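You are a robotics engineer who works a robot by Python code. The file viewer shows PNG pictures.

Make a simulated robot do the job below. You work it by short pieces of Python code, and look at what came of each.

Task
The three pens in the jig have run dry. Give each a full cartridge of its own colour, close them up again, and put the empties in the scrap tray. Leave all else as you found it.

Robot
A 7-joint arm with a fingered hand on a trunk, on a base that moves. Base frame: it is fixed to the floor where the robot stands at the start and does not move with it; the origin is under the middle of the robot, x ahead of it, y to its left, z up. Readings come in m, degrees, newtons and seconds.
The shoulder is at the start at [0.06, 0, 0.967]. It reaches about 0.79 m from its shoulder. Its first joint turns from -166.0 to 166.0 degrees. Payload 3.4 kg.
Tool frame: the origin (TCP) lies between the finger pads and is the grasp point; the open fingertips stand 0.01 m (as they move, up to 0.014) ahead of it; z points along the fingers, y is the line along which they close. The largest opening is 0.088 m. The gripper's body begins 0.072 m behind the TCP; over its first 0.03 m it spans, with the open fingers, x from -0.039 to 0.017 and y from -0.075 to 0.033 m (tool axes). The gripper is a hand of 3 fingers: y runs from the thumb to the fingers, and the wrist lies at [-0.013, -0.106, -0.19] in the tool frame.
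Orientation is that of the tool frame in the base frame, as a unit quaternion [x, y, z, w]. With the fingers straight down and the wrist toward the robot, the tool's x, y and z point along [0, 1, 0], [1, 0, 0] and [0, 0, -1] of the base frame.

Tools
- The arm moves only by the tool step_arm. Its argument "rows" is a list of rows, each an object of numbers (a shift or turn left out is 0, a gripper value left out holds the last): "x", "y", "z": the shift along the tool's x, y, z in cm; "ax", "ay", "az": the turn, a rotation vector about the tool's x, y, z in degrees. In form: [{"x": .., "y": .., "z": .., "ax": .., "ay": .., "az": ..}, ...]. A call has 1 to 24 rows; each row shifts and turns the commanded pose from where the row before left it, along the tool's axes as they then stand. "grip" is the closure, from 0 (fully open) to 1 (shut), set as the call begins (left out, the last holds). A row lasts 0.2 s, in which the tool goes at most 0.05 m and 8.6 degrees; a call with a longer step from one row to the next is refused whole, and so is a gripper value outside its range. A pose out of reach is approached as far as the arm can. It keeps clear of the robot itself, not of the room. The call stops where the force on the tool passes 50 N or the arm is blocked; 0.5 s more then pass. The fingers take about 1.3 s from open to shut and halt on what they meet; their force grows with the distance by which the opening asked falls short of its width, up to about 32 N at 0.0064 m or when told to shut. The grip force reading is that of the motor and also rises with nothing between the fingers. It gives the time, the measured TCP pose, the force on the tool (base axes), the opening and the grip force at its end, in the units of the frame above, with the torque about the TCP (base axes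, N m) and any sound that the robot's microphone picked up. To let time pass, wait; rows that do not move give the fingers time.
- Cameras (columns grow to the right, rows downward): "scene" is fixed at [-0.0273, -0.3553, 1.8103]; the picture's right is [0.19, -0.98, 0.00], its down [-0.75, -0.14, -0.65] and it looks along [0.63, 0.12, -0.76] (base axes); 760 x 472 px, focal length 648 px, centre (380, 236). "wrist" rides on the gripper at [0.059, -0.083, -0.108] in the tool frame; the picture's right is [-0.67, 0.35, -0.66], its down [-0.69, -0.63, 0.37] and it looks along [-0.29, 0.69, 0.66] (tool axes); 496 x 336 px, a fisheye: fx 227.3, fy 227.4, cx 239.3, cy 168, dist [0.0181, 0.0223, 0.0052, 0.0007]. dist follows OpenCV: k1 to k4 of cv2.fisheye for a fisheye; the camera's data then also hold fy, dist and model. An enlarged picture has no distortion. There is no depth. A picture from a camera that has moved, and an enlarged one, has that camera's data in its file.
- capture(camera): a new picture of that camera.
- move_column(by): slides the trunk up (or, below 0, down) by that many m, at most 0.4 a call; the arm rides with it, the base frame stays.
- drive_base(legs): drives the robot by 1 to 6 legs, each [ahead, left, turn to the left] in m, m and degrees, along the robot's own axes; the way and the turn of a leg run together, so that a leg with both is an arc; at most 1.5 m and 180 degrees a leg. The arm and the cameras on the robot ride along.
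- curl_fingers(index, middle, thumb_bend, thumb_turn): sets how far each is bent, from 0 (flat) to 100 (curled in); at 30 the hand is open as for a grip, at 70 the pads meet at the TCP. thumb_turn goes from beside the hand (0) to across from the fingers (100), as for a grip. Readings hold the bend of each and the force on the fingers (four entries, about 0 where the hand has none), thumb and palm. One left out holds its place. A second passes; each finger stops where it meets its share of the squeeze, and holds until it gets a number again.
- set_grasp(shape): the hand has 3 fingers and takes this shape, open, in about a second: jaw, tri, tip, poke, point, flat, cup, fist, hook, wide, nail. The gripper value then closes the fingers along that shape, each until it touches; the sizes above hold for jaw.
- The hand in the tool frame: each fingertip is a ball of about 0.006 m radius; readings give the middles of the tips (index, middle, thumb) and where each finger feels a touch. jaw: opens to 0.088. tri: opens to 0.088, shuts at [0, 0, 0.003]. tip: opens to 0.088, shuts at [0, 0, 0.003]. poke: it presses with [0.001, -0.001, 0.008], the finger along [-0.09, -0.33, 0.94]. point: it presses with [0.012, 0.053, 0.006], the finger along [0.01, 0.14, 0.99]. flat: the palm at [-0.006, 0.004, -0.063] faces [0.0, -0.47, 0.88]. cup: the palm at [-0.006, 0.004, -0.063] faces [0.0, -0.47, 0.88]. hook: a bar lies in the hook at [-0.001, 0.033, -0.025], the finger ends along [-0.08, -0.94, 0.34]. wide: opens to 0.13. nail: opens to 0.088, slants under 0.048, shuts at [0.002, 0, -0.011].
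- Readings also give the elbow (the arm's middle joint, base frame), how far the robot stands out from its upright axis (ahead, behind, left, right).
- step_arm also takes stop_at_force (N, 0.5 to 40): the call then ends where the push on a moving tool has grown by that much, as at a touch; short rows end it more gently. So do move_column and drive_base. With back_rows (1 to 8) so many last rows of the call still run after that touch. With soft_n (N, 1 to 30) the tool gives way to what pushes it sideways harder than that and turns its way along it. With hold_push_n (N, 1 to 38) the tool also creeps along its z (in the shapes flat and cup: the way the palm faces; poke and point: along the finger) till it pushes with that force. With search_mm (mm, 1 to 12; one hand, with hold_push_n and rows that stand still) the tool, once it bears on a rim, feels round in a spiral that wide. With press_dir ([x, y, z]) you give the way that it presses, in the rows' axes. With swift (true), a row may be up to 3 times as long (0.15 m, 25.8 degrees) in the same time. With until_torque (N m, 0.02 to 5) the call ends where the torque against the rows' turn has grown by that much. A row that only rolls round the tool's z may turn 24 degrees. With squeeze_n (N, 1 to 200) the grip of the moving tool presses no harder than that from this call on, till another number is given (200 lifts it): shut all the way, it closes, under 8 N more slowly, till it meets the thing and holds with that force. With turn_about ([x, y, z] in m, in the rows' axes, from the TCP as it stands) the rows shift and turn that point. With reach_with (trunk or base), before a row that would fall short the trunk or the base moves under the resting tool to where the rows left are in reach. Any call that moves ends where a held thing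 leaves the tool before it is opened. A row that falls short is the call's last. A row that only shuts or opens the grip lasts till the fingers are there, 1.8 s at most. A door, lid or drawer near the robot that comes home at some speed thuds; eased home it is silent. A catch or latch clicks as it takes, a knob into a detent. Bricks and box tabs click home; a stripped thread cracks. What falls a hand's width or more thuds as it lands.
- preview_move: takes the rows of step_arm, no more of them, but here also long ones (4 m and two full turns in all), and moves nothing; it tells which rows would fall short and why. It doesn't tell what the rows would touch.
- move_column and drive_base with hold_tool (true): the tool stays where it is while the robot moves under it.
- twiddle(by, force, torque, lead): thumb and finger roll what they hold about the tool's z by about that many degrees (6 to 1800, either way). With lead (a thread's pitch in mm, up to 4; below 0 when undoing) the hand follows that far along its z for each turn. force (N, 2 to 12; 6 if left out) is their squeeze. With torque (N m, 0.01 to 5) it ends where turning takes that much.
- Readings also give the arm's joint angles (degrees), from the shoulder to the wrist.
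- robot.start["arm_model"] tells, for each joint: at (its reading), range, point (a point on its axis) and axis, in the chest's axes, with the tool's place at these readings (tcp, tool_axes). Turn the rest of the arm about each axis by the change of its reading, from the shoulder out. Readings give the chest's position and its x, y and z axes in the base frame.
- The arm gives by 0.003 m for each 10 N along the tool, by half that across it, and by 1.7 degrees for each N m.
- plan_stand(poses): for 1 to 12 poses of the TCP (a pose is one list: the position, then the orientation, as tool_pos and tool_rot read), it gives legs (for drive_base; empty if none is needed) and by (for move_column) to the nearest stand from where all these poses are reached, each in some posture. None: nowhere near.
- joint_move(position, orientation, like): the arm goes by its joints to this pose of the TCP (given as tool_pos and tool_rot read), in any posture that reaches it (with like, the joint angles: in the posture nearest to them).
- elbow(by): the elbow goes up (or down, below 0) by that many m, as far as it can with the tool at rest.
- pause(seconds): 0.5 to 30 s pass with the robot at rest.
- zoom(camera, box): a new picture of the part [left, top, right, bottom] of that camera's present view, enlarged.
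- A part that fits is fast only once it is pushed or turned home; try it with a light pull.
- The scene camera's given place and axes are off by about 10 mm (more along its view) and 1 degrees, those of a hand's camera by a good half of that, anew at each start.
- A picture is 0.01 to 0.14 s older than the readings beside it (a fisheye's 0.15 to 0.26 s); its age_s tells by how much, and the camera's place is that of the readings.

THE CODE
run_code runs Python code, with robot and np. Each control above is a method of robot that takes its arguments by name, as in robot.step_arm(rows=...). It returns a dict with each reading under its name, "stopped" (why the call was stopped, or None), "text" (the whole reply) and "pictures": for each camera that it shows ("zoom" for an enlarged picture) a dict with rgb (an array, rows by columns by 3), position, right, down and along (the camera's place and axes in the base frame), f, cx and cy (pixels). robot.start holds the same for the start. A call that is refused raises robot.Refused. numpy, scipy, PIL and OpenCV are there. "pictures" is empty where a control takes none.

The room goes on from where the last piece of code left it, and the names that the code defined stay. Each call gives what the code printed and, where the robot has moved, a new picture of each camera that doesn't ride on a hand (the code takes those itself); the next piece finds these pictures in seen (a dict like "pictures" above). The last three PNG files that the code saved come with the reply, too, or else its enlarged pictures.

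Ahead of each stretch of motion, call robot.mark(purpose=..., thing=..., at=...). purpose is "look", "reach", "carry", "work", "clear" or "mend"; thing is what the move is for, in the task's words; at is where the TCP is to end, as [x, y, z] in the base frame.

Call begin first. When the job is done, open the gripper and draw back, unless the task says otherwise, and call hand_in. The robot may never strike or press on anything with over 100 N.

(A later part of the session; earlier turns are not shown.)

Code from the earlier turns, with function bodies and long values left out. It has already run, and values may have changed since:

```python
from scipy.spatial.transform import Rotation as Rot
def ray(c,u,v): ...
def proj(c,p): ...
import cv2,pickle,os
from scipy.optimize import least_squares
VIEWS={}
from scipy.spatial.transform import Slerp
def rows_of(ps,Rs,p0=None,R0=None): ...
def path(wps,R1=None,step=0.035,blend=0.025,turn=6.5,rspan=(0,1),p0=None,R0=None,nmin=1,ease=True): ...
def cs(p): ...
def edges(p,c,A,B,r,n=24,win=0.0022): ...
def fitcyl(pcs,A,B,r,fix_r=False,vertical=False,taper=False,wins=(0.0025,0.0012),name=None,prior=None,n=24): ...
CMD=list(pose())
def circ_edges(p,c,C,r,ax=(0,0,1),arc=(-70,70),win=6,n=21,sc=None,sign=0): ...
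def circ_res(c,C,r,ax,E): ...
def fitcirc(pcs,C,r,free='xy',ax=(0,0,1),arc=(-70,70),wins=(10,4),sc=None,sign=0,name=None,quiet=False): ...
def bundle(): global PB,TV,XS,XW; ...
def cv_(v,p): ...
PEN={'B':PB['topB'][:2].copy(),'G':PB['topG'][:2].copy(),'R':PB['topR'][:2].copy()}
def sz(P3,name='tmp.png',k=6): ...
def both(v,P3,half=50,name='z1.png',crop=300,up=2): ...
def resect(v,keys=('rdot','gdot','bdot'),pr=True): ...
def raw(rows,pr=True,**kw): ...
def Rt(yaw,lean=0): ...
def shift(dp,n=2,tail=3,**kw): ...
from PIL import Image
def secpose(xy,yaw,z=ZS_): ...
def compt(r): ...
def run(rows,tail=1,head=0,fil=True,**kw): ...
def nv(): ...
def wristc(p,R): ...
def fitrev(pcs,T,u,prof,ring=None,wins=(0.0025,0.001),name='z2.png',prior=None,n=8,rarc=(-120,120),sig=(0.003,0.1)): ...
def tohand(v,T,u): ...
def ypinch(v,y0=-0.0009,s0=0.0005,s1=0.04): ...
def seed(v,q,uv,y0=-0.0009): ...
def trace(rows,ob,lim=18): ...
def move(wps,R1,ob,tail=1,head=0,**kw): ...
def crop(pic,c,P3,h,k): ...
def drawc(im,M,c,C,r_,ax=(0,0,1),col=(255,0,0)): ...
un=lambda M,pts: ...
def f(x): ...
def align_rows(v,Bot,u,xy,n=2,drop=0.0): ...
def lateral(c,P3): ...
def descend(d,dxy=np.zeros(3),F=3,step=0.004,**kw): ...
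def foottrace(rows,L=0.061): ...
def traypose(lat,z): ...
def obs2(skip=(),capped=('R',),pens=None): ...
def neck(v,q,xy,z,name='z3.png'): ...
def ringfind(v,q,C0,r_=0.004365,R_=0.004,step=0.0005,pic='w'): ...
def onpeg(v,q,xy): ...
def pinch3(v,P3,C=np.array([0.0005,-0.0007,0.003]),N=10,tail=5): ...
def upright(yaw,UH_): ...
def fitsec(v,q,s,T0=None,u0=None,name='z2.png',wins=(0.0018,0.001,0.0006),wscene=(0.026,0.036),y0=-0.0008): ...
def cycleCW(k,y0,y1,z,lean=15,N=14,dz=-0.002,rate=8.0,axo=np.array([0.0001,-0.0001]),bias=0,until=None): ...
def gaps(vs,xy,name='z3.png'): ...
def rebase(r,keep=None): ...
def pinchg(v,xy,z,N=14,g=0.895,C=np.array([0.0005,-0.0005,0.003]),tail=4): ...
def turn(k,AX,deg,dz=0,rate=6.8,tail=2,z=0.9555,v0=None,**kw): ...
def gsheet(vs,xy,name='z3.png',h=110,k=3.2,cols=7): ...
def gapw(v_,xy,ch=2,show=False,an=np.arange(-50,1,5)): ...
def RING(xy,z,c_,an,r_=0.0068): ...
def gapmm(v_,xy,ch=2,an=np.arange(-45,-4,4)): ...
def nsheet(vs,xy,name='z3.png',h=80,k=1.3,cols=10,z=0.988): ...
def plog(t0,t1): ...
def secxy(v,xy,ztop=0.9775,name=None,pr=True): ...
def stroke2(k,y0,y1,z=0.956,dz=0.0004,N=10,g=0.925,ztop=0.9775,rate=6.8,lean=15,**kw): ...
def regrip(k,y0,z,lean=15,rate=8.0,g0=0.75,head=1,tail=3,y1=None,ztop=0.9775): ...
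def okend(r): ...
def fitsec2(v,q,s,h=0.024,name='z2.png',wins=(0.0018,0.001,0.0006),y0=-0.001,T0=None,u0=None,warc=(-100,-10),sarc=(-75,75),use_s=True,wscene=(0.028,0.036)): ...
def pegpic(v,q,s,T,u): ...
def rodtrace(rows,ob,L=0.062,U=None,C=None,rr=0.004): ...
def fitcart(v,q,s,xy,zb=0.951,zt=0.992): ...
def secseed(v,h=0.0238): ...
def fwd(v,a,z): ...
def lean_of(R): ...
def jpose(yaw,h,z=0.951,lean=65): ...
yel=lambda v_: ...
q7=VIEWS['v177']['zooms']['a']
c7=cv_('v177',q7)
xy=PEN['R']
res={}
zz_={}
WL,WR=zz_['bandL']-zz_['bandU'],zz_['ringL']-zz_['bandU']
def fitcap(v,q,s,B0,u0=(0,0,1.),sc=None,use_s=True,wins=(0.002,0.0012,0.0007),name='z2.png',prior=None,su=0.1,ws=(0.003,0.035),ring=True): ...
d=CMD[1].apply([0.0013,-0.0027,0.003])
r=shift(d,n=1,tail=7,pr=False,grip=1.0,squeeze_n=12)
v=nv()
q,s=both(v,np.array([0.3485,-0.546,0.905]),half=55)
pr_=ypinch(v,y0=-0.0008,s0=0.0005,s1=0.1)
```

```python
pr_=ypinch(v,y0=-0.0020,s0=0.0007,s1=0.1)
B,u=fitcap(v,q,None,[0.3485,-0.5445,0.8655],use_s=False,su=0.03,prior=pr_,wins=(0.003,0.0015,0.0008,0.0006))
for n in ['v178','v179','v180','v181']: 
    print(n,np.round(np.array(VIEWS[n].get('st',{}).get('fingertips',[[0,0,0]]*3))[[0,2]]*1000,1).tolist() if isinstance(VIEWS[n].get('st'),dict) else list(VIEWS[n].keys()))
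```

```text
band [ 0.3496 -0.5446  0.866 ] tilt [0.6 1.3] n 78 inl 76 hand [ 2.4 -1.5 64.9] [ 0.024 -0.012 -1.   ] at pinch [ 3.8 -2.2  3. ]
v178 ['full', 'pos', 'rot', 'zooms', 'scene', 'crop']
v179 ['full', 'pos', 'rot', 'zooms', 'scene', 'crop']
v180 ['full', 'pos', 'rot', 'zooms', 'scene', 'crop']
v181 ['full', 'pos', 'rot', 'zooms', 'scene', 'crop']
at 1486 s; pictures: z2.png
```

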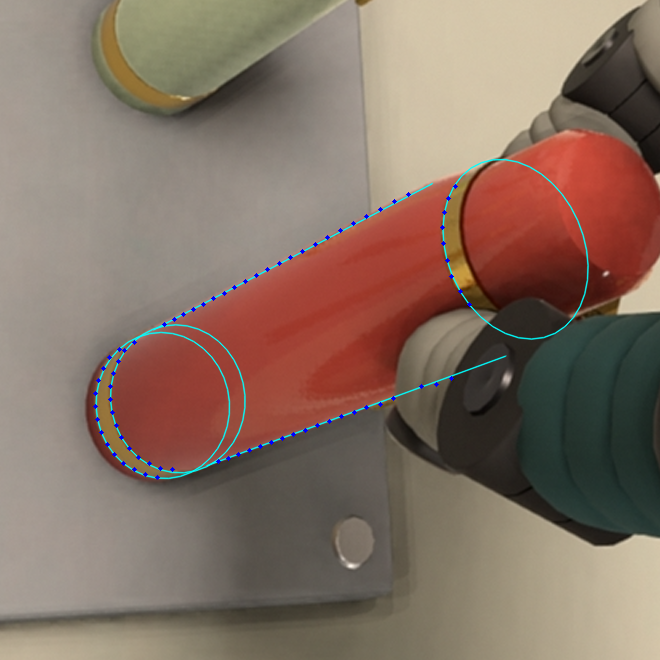

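```python
d=CMD[1].apply([0.0018,-0.0008,0.0])
robot.mark(purpose='mend',thing='cap of the red pen',at=(CMD[0]+d).round(4).tolist())
dd=CMD[1].inv().apply(d)*100
r=raw([{}]*2+[dict(x=float(dd[0]),y=float(dd[1]),z=float(dd[2]))]+[{}]*3,pr=False,grip=0.72); print(compt(r))
v=nv(); q,s=both(v,np.array([0.3485,-0.546,0.905]),half=55)
B,u=fitcap(v,q,None,[0.3496,-0.5446,0.866],use_s=False,su=0.02,wins=(0.002,0.0012,0.0008,0.0006),prior=lambda a,ax:[(a[2]-0.866)/0.0005]*3)
print(TV[v][0],CMD[0])
```

```text
t 1488.4 yaw -55 Fh -0.3 Fy -0.5 Fz 0.4 p [0.3497, -0.5461, 0.9308] ff [0.1, 0.0, 0.0] Mz -0.03 tips [[-0.1, 18.5, 4.8], [0.2, -19.2, 2.5]]  
band [ 0.349  -0.5452  0.866 ] tilt [ 0.2 -0.1] n 77 inl 73 hand [-0.9 -0.5 64.9] [ 0.004  0.002 -1.   ] at pinch [-0.7 -0.4  3. ]
[ 0.3499 -0.5453  0.9309] [ 0.3498 -0.5448  0.9306]
at 1488 s; pictures: scene, z1.png, z2.png
```

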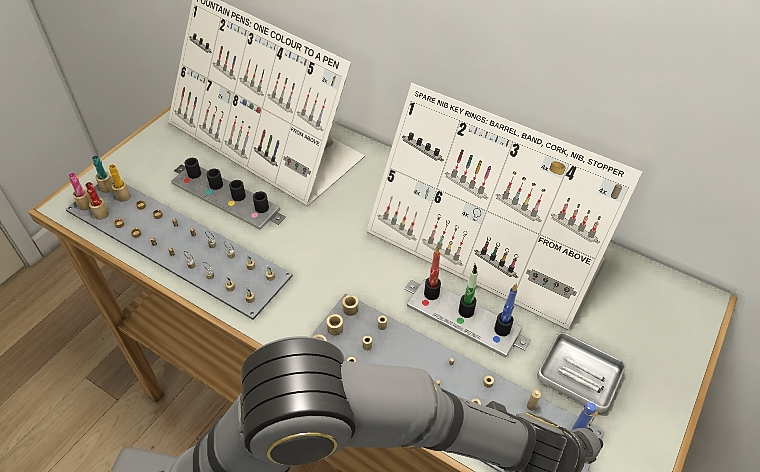

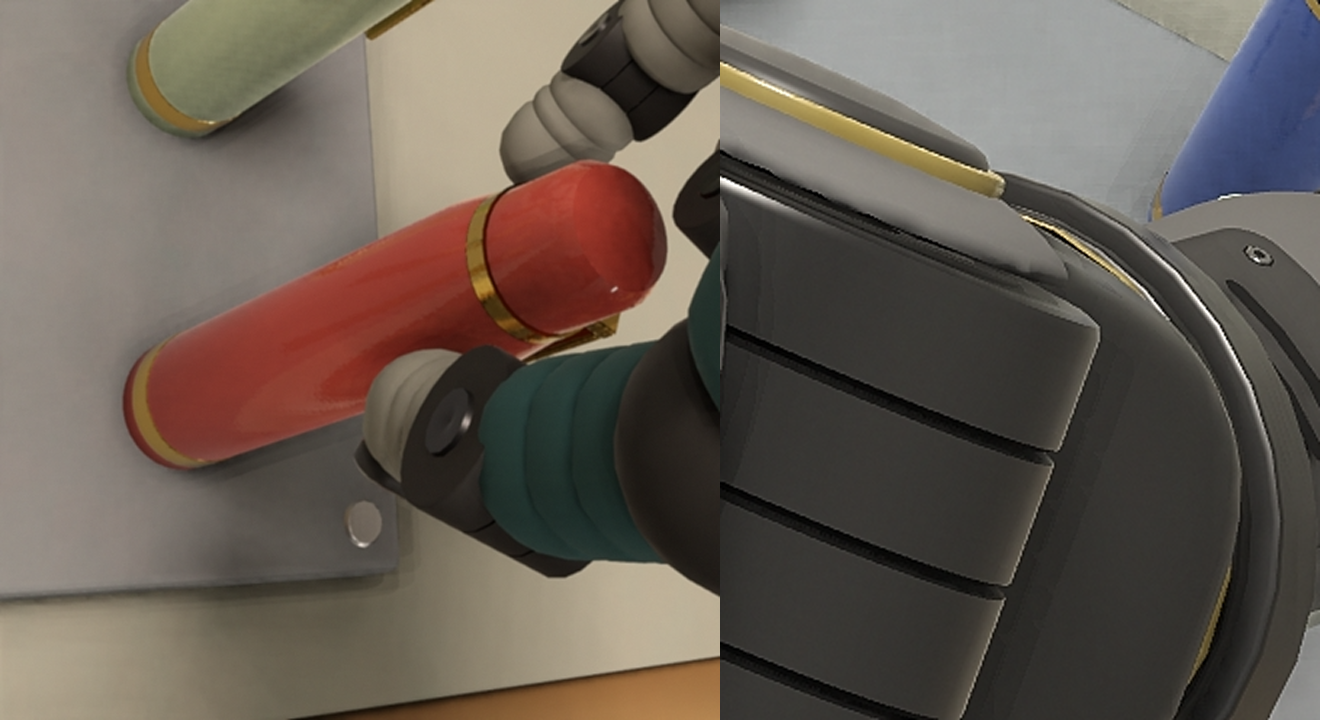

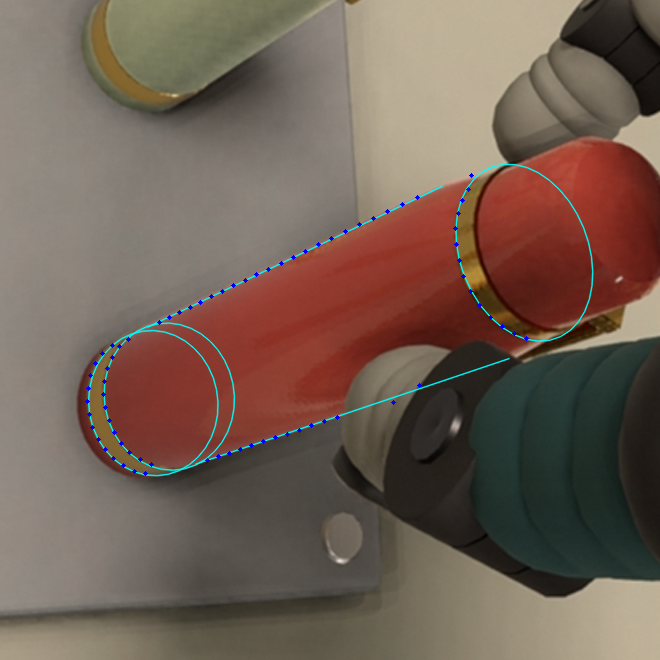

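```python
d=CMD[1].apply([-0.0009,0.0,0.0])
robot.mark(purpose='reach',thing='cap of the red pen',at=(CMD[0]+d).round(4).tolist())
r=shift(d,n=1,tail=6,pr=False,grip=1.0,squeeze_n=12); print(compt(r),r.get('mean force'),r['finger_gap'])
v=nv(); q,s=both(v,np.array([0.3485,-0.546,0.905]),half=55)
B,u=fitcap(v,q,None,[0.349,-0.5452,0.866],use_s=False,su=0.03,wins=(0.003,0.0015,0.0008,0.0006),prior=lambda a,ax:[(a[2]-0.866)/0.0005]*3)
print(TV[v][0],CMD[0])
```

```text
t 1490.6 yaw -55 Fh 0.1 Fy 0.6 Fz 0.7 p [0.3492, -0.5463, 0.9309] ff [11.3, 0.0, 10.9] Mz 0.0 tips [[0.9, 9.6, 3.6], [0.5, -14.8, 2.2]]   [0.4, -0.42, 0.7] 0.0109
band [ 0.3486 -0.5458  0.8661] tilt [-0.1  1.3] n 77 inl 72 hand [-0.6 -0.5 65. ] [ 0.013 -0.02  -1.   ] at pinch [ 0.2 -1.7  3. ]
[ 0.3493 -0.546   0.931 ] [ 0.3491 -0.5453  0.9306]
at 1491 s; pictures: scene, z1.png, z2.png
```

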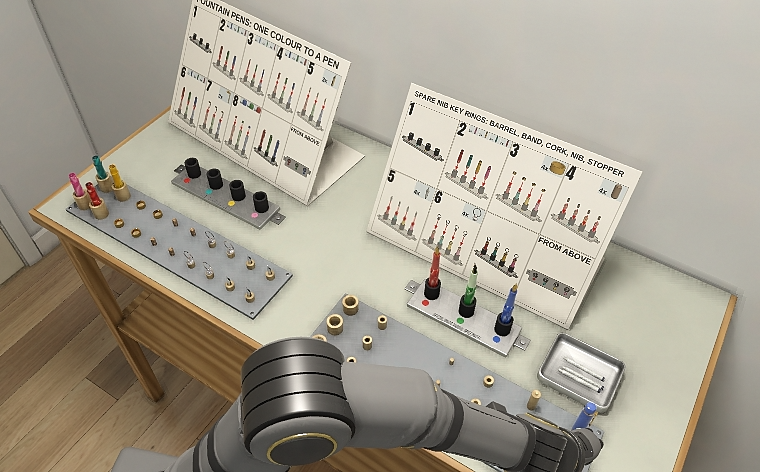

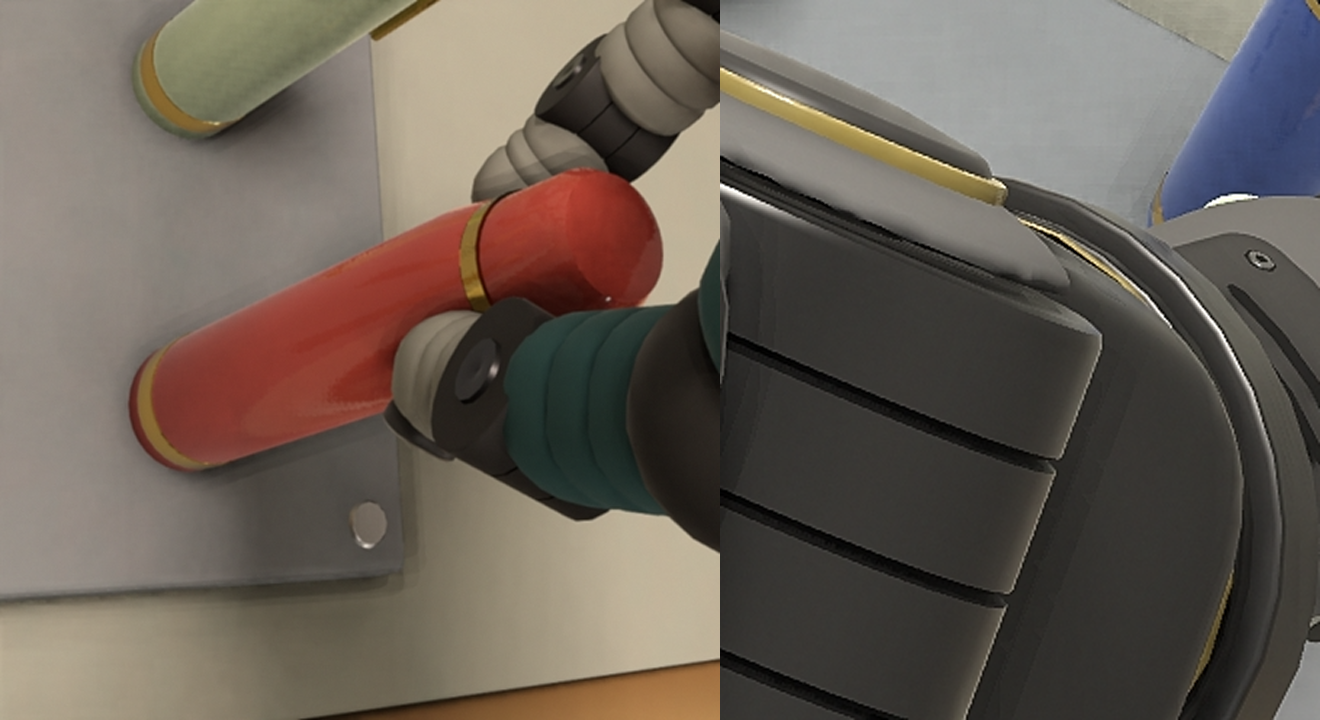

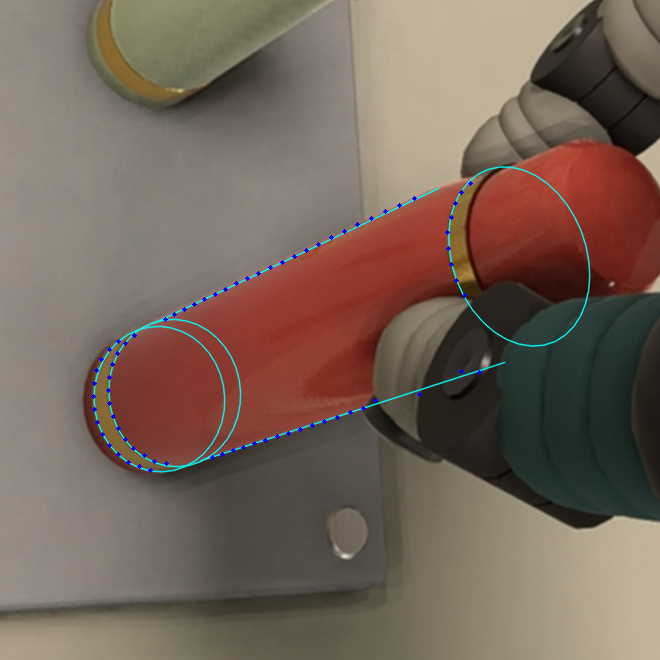

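```python
RC=Rt(-30,0)
def capcarry(k,key,hb,capped,step=0.034):
    pH=np.r_[PEN[k],0]-RC.apply([hb[0],hb[1],0]); pH[2]=1.0185+hb[2]
    p0=CMD[0]; dv=(pH-p0)*[1,1,0]; dv/=np.linalg.norm(dv)
    wps=[p0+[0,0,0.085],np.r_[(pH-dv*0.07)[:2],pH[2]+0.018],pH+[0,0,0.014],pH]
    ob=obs2(skip=(k,'sec')+key,capped=capped)
    rows=path(wps,RC,p0=CMD[0],R0=CMD[1],step=step,blend=[0.03,0.03,0.012],rspan=(0.15,0.85))
    print(len(rows),trace(rows,ob),rodtrace(rows,obs2(skip=('sec',)+key,capped=capped),L=0.063,U=np.array([0,0,-1.]),C=np.array([0,-0.001,0.003]),rr=0.009))
    return pH,wps,ob
k='R'; pH,wps,ob=capcarry(k,('capR',),(-0.0006,-0.0005,0.065),())
robot.mark(purpose='carry',thing='cap of the red pen',at=pH.round(4).tolist())
r=move(wps,RC,ob,tail=6,step=0.034,blend=[0.03,0.03,0.012],rspan=(0.15,0.85))
v=nv(); q,s=both(v,np.r_[PEN[k],1.035],half=62); resect(v)
p_,R_=TV[v]; B,u=fitcap(v,q,s,p_+R_.apply([-0.0006,-0.0005,0.065]),R_.apply([0.013,-0.02,-1]),wins=(0.003,0.0015,0.0008,0.0006))
print(TV[v][0],CMD[0],'mouth',B-u*0.007-np.r_[PEN[k],1.001])
```

```text
15 {'capG': 26} {'capG': 26, 'G': 37, 'R': 7}
rows 15 {'capG': 26} every row is in reach
t 1494.9 yaw -30 Fh 0.1 Fy 0.3 Fz -0.2 p [0.6499, -0.316, 1.0844] ff [10.7, 0.0, 10.7] Mz 0.01 tips [[0.9, 9.6, 3.6], [0.7, -14.3, 1.7]]  
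   reading-cmd [0.3 2.3 0.9] [0.04 0.16 0.  ]
resect ['rdot', 'gdot', 'bdot'] [1.3, 1.34, 1.33] [ 0.6505 -0.3159  1.084 ] [ 0.9  1.2 -0.3] [ 0.06 -0.05 -0.  ] res [-0.9 -0.7 -0.2 -0.2  0.2 -0. ]
band [ 0.6513 -0.3135  1.0183] tilt [-1.8  0.2] n 126 inl 110 hand [ 2.4 -0.4 65.7] [-0.011 -0.03  -0.999] at pinch [ 1.7 -2.3  3. ]
[ 0.6505 -0.3159  1.084 ] [ 0.6497 -0.3179  1.0837] mouth [0.0026 0.0051 0.0103]
at 1495 s; pictures: scene, z1.png, z2.png
```

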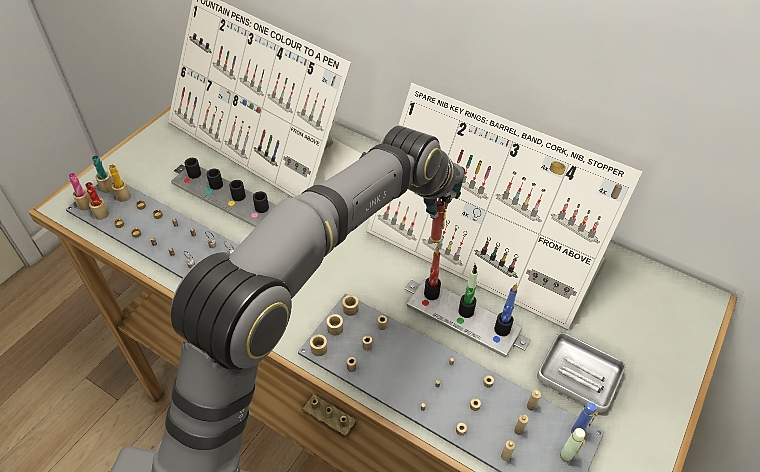

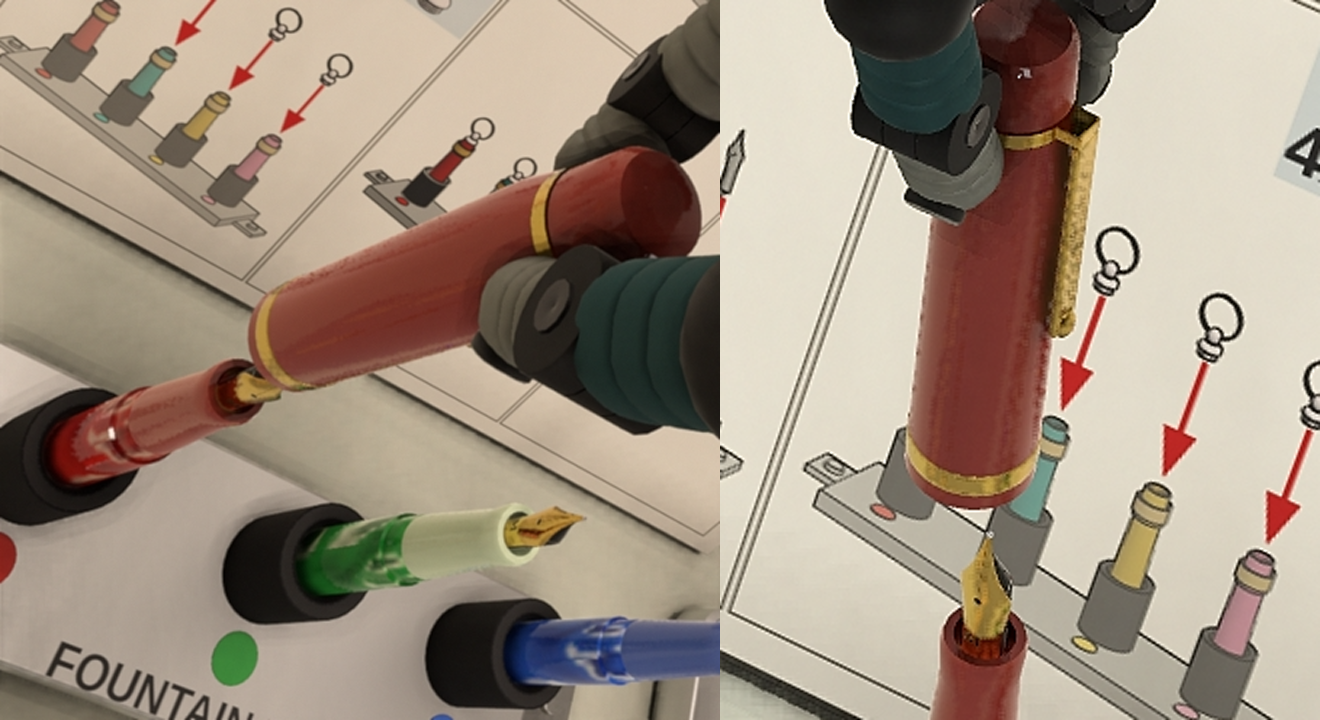

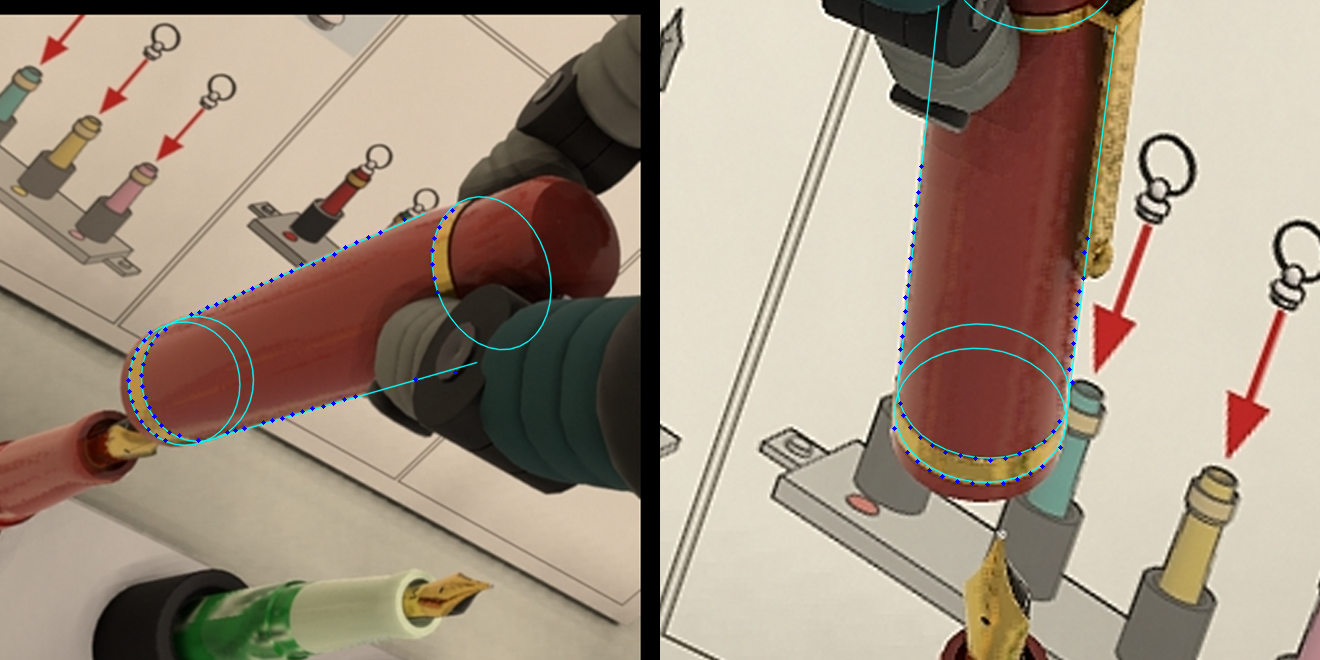

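```python
p1,R1=align_rows(v,B-u*0.007,u,PEN[k],drop=0.011)
p1=p1+0.5*(TV[v][0]-CMD[0])*[1,1,0]
robot.mark(purpose='carry',thing='cap of the red pen',at=p1.round(4).tolist())
pm=p1+[0,0,0.007]
rows=rows_of([CMD[0]+(pm-CMD[0])*0.5,pm,p1],[Slerp([0,1],Rot.concatenate([CMD[1],R1]))(0.5),R1,R1],CMD[0],CMD[1])
r=run(rows,tail=4)
hb,hu=tohand(v,B,u)
v=nv(); q,s=both(v,np.r_[PEN[k],1.025],half=62); resect(v)
p_,R_=TV[v]; B,u=fitcap(v,q,s,p_+R_.apply(hb),R_.apply(hu),wins=(0.002,0.0012,0.0008,0.0006))
print(TV[v][0],CMD[0],'mouth',B-u*0.007-np.r_[PEN[k],1.001])
```

```text
t 1496.4 yaw -30 Fh 0.1 Fy -0.3 Fz -0.2 p [0.65, -0.3224, 1.0724] ff [10.6, 0.0, 10.7] Mz 0.0 tips [[0.9, 9.6, 3.6], [0.7, -14.3, 1.7]]  
   reading-cmd [ 0.3 -0.2 -0.3] [ 0.19 -0.12 -0.  ]
resect ['rdot', 'gdot', 'bdot'] [1.3, 1.34, 1.34] [ 0.65   -0.3216  1.0725] [ 0.2  0.6 -0.1] [ 0.03 -0.01 -0.01] res [-0.4 -0.3 -0.2 -0.1  0.2  0.2]
band [ 0.6488 -0.3188  1.0071] tilt [0. 0.] n 121 inl 103 hand [ 2.4 -0.5 65.4] [-0.008 -0.028 -1.   ] at pinch [ 1.9 -2.3  3. ]
[ 0.65   -0.3216  1.0725] [ 0.6498 -0.3222  1.0726] mouth [-0.0001 -0.0002 -0.0009]
at 1496 s; pictures: scene, z1.png, z2.png
```

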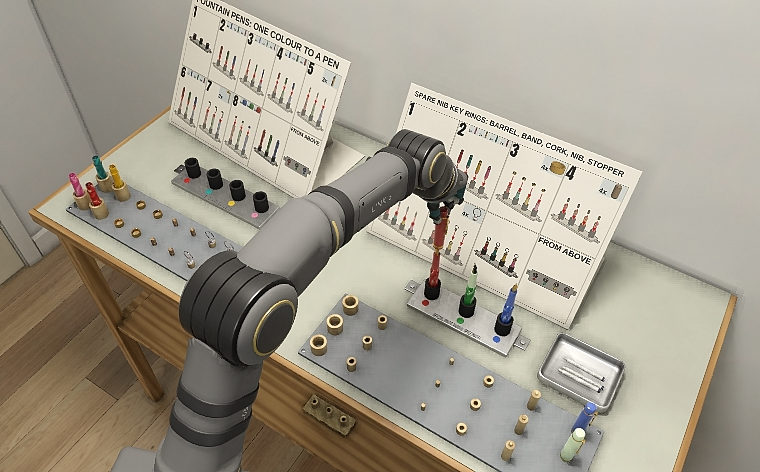

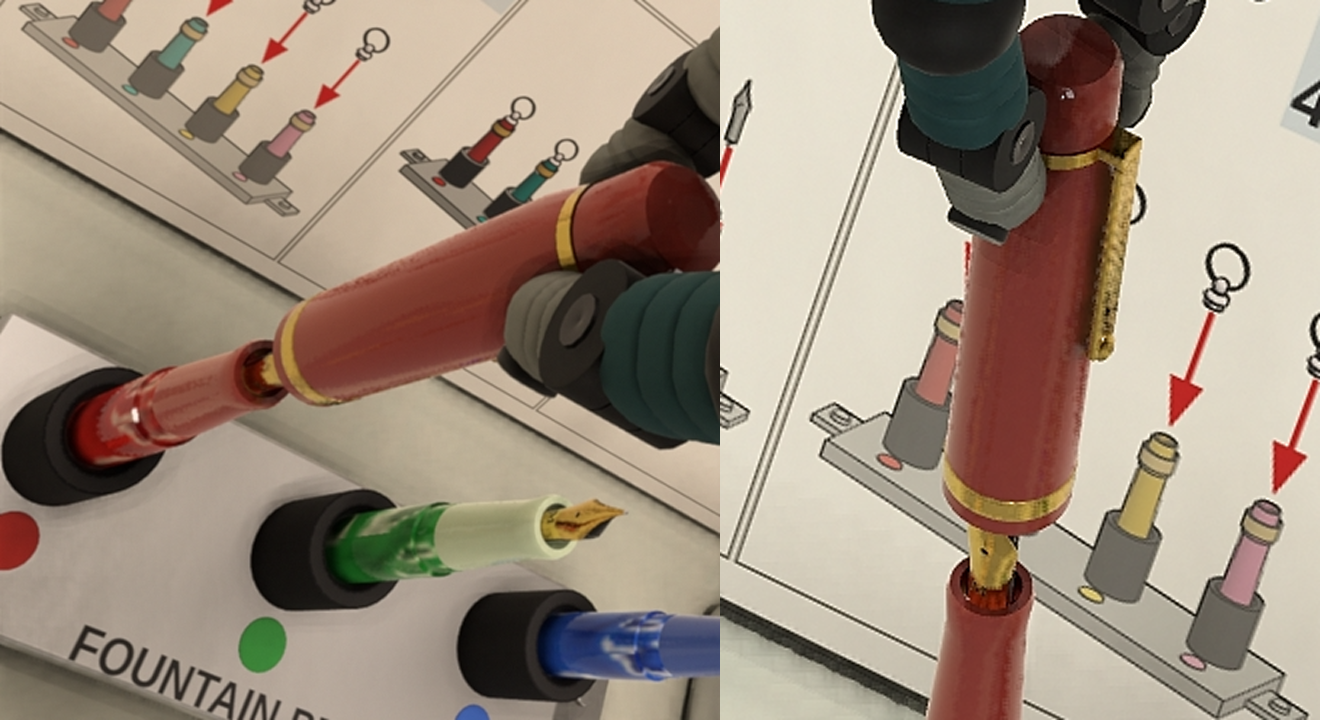

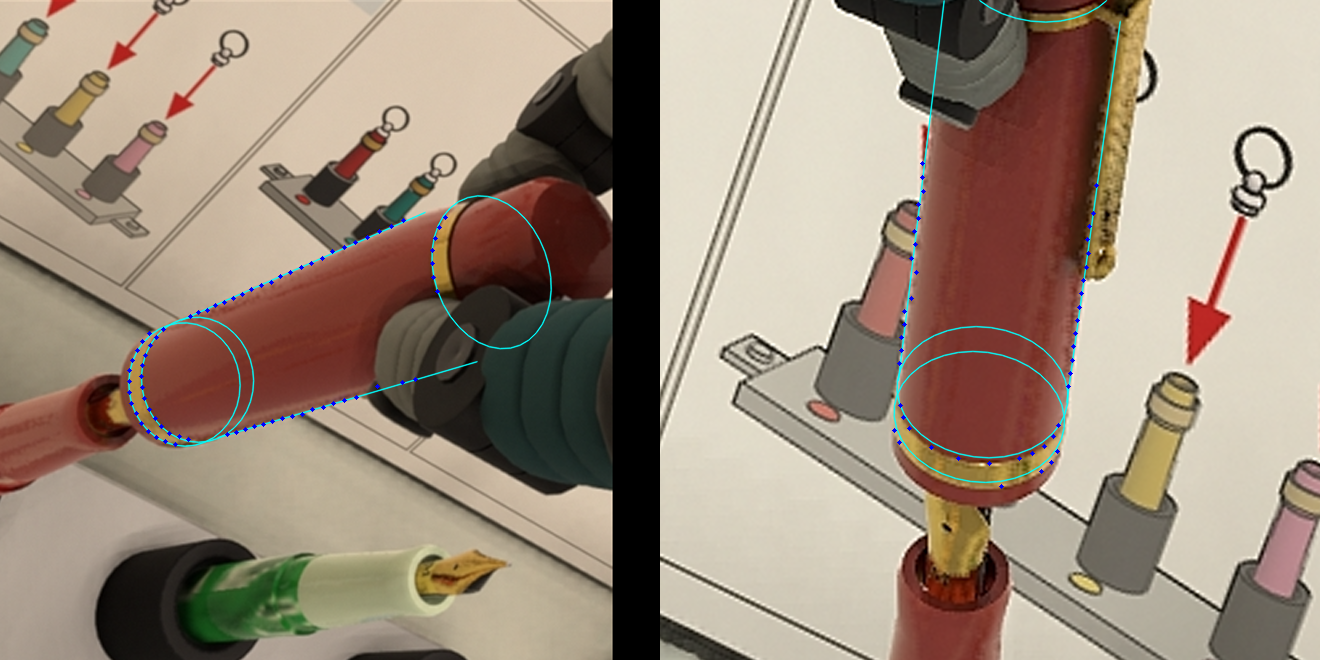

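```python
robot.mark(purpose='carry',thing='cap of the red pen',at=[float(CMD[0][0]),float(CMD[0][1]),1.005])
r=descend(0.069,dxy=np.array([0.0004,0.0005,0]),F=3,step=0.005)
print(r['text'][:400])
hb,hu=tohand(v,B,u)
v=nv(); q,s=both(v,np.r_[PEN[k],0.97],half=62); resect(v)
p_,R_=TV[v]; B,u=fitcap(v,q,s,p_+R_.apply(hb),R_.apply(hu),wins=(0.003,0.0015,0.0008,0.0006))
print(TV[v][0],CMD[0])
```

```text
t 1500.0 yaw -30 Fh -0.5 Fy -0.1 Fz 1.2 p [0.6499, -0.321, 1.0068] ff [10.9, 0.1, 11.0] Mz 0.0 tips [[0.9, 9.6, 3.6], [0.7, -14.3, 1.7]] snap stopped in row 14: the force on the tool changed by as much as was asked; the commanded pose now lies on the row's line, as far along as the tool got
clock: 1500.0
tool_pos: [0.6499, -0.321, 1.0068]
tool_rot: [0.866, 0.5, -0.011, -0.01]
wrist_force: [-0.3, -0.4, 1.2]
moment: [0.03, -0.02, 0.0]
finger_gap: 0.0102
grasp_force: 12.4
shape: tip
bend: [65.0, 100.0, 64.0, 100.0]
finger forces: [10.9, 0.1, 0.1, 0.0, 11.0, 0.0]
fingertips: [[0.0009, 0.0096, 0.0036], [-0.0066, -0.0018, -0.0493], [0.0007, -0.0143, 0.0017]]
touch: [[0.0013, 0.0071, 0.0037
resect ['rdot', 'gdot', 'bdot'] [1.31, 1.34, 1.34] [ 0.6503 -0.3207  1.0067] [ 0.3  0.9 -0.1] [ 0.02 -0.01 -0.01] res [-0.6 -0.3 -0.2 -0.1  0.4  0.1]
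band [ 0.649  -0.3186  0.9405] tilt [0.1 0.1] n 130 inl 111 hand [ 1.8 -0.2 66.3] [-0.007 -0.03  -1.   ] at pinch [ 1.4 -2.1  3. ]
[ 0.6503 -0.3207  1.0067] [ 0.6502 -0.3217  1.0068]
at 1500 s; pictures: scene, z1.png, z2.png
```

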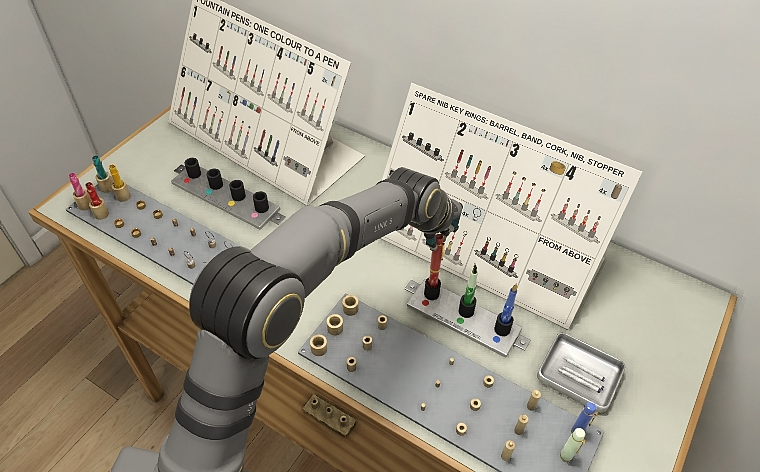

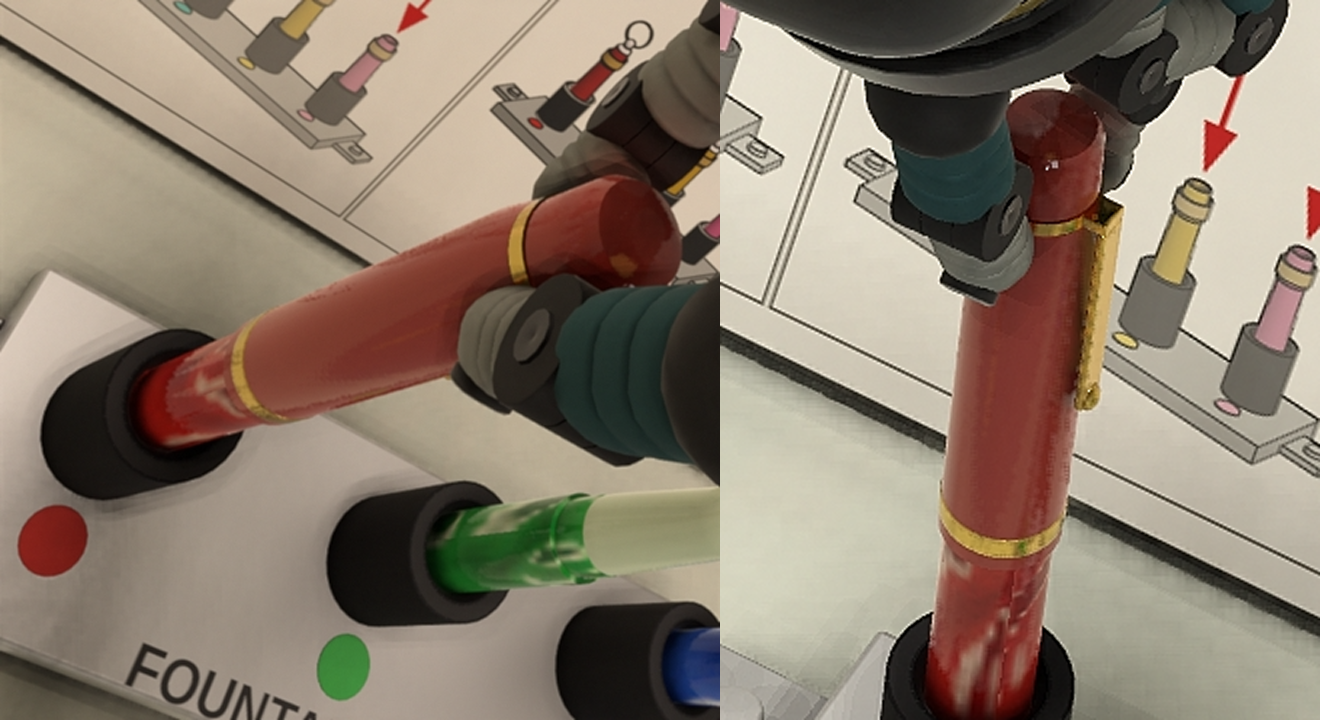

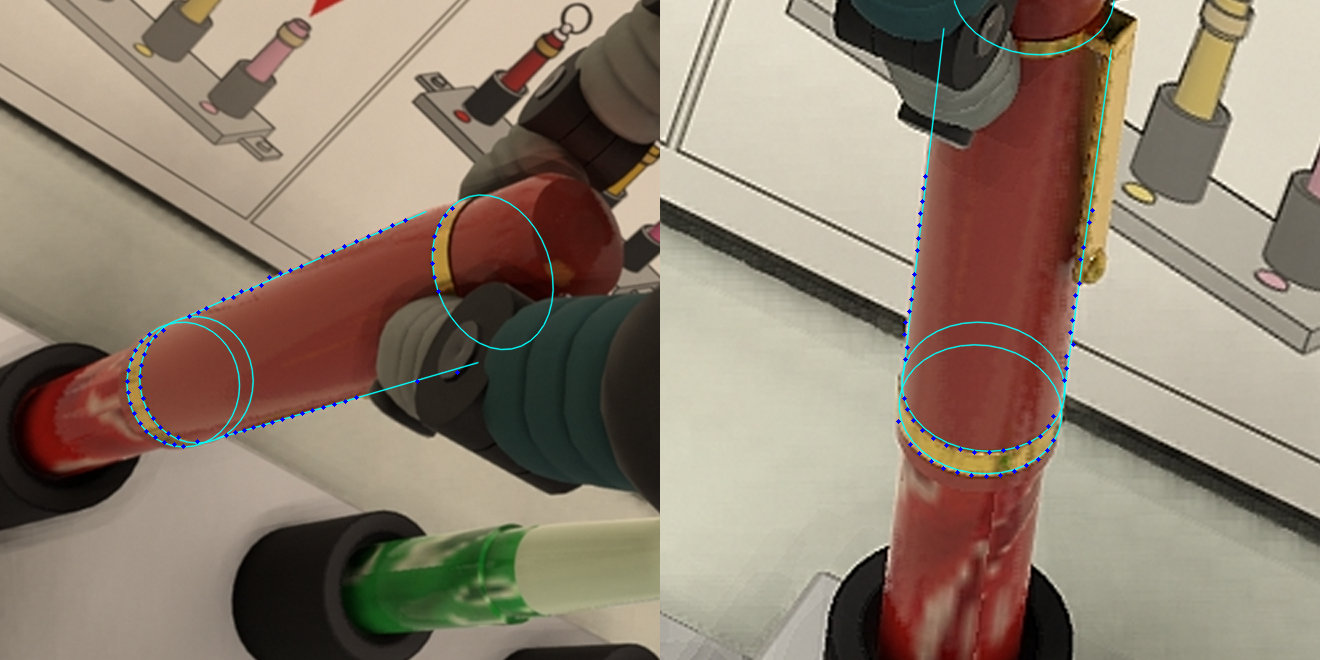

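```python
robot.mark(purpose='work',thing='cap of the red pen',at=(CMD[0]+[0,0,0.002]).round(4).tolist())
r=shift([0,0,0.002],n=2,tail=3,pr=False); print(compt(r),r.get('mean force'))
s3=sz(np.r_[PEN[k],0.97]); Cb,_=fitcirc([(s3,cs(s3))],B,0.009,free='z',sc=yel,sign=1,wins=(6,3))
Cb0,_=fitcirc([(VIEWS['v177']['scene'],cs(VIEWS['v177']['scene']))],B,0.009,free='z',sc=yel,sign=1,wins=(6,3))
```

```text
t 1501.1 yaw -30 Fh -0.6 Fy 0.7 Fz -1.8 p [0.6499, -0.3218, 1.0084] ff [9.7, 0.1, 9.6] Mz 0.02 tips [[0.9, 9.6, 3.6], [0.8, -12.8, 2.0]]   [0.32, -0.84, -1.76]
circle [ 0.649  -0.3186  0.9401] dia mm 18.00 n 21 inl 18
circle [ 0.649  -0.3186  0.94  ] dia mm 18.00 n 21 inl 18
at 1501 s; pictures: scene, tmp.png
```

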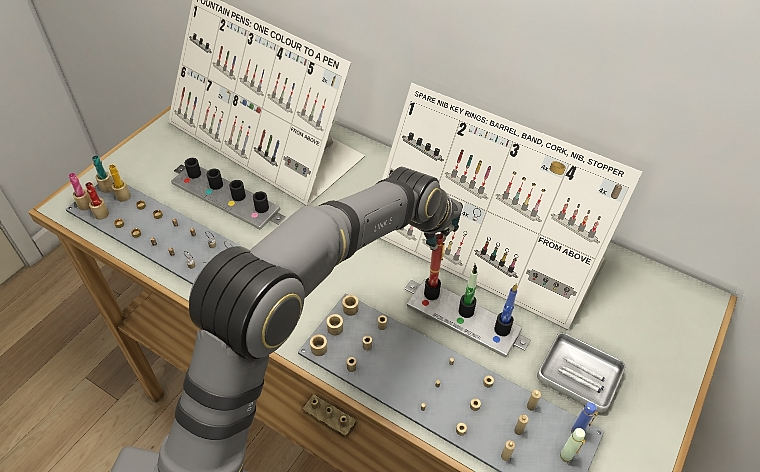

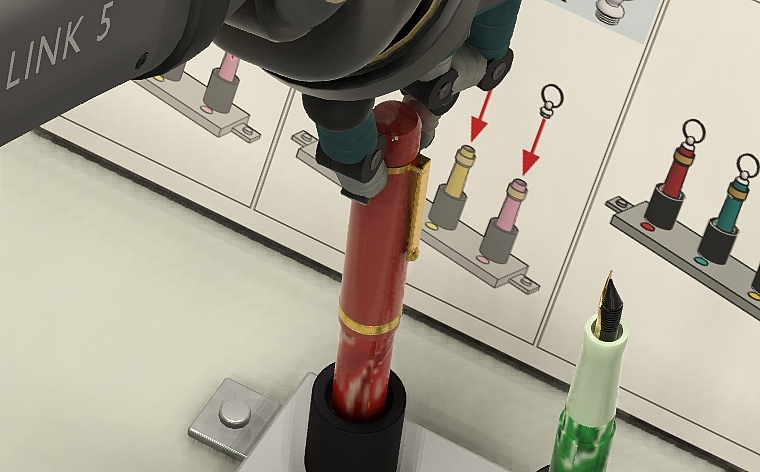

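```python
def capstand(xy0,views,sc,name):
    s_=sz(np.r_[xy0,0.9]); pcs=[(s_,cs(s_))]+[(VIEWS[n]['zooms']['a'],cv_(n,VIEWS[n]['zooms']['a'])) for n in views]
    A,Bq,rr=fitcyl(pcs,np.r_[xy0,0.872],np.r_[xy0,0.905],0.0089,fix_r=True,vertical=True,wins=(0.004,0.002,0.001),name=name)
    return A[:2]
gxy=capstand(np.array([0.395,-0.5635]),['v312','v314'],None,'z1.png')
grn=lambda v_: v_[:,0]-v_[:,2]*1.0-0.3*v_[:,1]
q4=VIEWS['v314']['zooms']['a']; Cg,_=fitcirc([(q4,cv_('v314',q4))],np.r_[gxy,0.866],0.009,free='xy',sc=grn,sign=1,wins=(8,3),name='z2.png')
bxy=capstand(np.array([0.4395,-0.5815]),[],None,'z3.png')
```

```text
fit [ 0.396 -0.564  0.872] [ 0.396 -0.564  0.905] dia mm [17.8 17.8] n 95 inl 49 tilt [0. 0.]
circle [ 0.395  -0.5623  0.866 ] dia mm 18.00 n 21 inl 20
fit [ 0.4408 -0.5811  0.872 ] [ 0.4408 -0.5811  0.905 ] dia mm [17.8 17.8] n 47 inl 39 tilt [0. 0.]
at 1501 s; pictures: z2.png, tmp.png, z3.png
```

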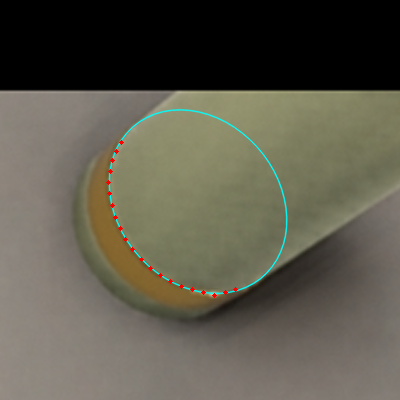

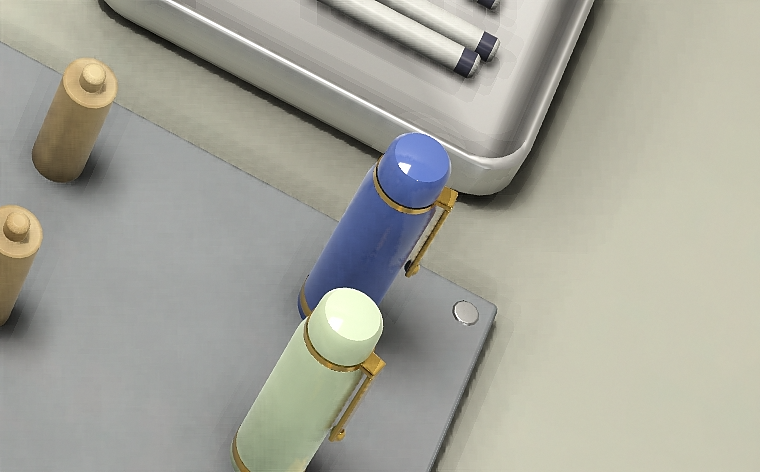

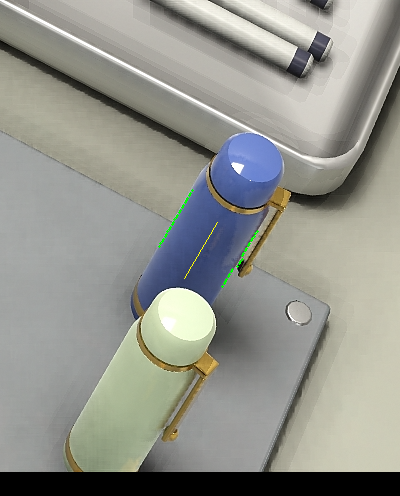

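```python
Rc=Rt(-52,0); pC=np.array([0.395,-0.5625,0])-Rc.apply([0.0005,-0.0012,0]); pC[2]=0.931
ob=obs2(skip=('R','sec','capR','capG'),capped=())
robot.mark(purpose='reach',thing='cap of the green pen',at=pC.round(4).tolist())
wps=[CMD[0]+[0,0,0.045],np.array([0.52,-0.43,1.045]),pC+[0,0,0.07],pC]
r=move(wps,Rc,ob,head=3,tail=5,step=0.036,blend=[0.018,0.04,0.028],rspan=(0.12,0.85),grip=0.62,squeeze_n=12)
v=nv(); q,s=both(v,np.array([0.395,-0.5625,0.905]),half=58)
B,u=fitcap(v,q,None,[0.395,-0.5625,0.866],use_s=False,su=0.02,sc=grn,wins=(0.003,0.0015,0.0008,0.0006),prior=lambda a,ax:[(a[2]-0.866)/0.0005]*3)
print(TV[v][0],CMD[0])
```

```text
rows 14 {'capB': 10} every row is in reach
t 1506.7 yaw -52 Fh 0.2 Fy -0.1 Fz -0.2 p [0.396, -0.561, 0.932] ff [0.0, 0.1, 0.0] Mz -0.04 tips [[-0.5, 22.6, 3.8], [0.3, -23.4, 2.1]]  
   reading-cmd [0.7 2.8 1. ] [ 0.07 -0.22 -0.08]
band [ 0.3949 -0.5627  0.8675] tilt [-0.1  0.4] n 87 inl 77 hand [-1.1 -0.2 64.3] [ 0.007 -0.006 -1.   ] at pinch [-0.6 -0.5  3. ]
[ 0.3957 -0.5623  0.9318] [ 0.3955 -0.5632  0.9312]
at 1507 s; pictures: scene, z1.png, z2.png
```

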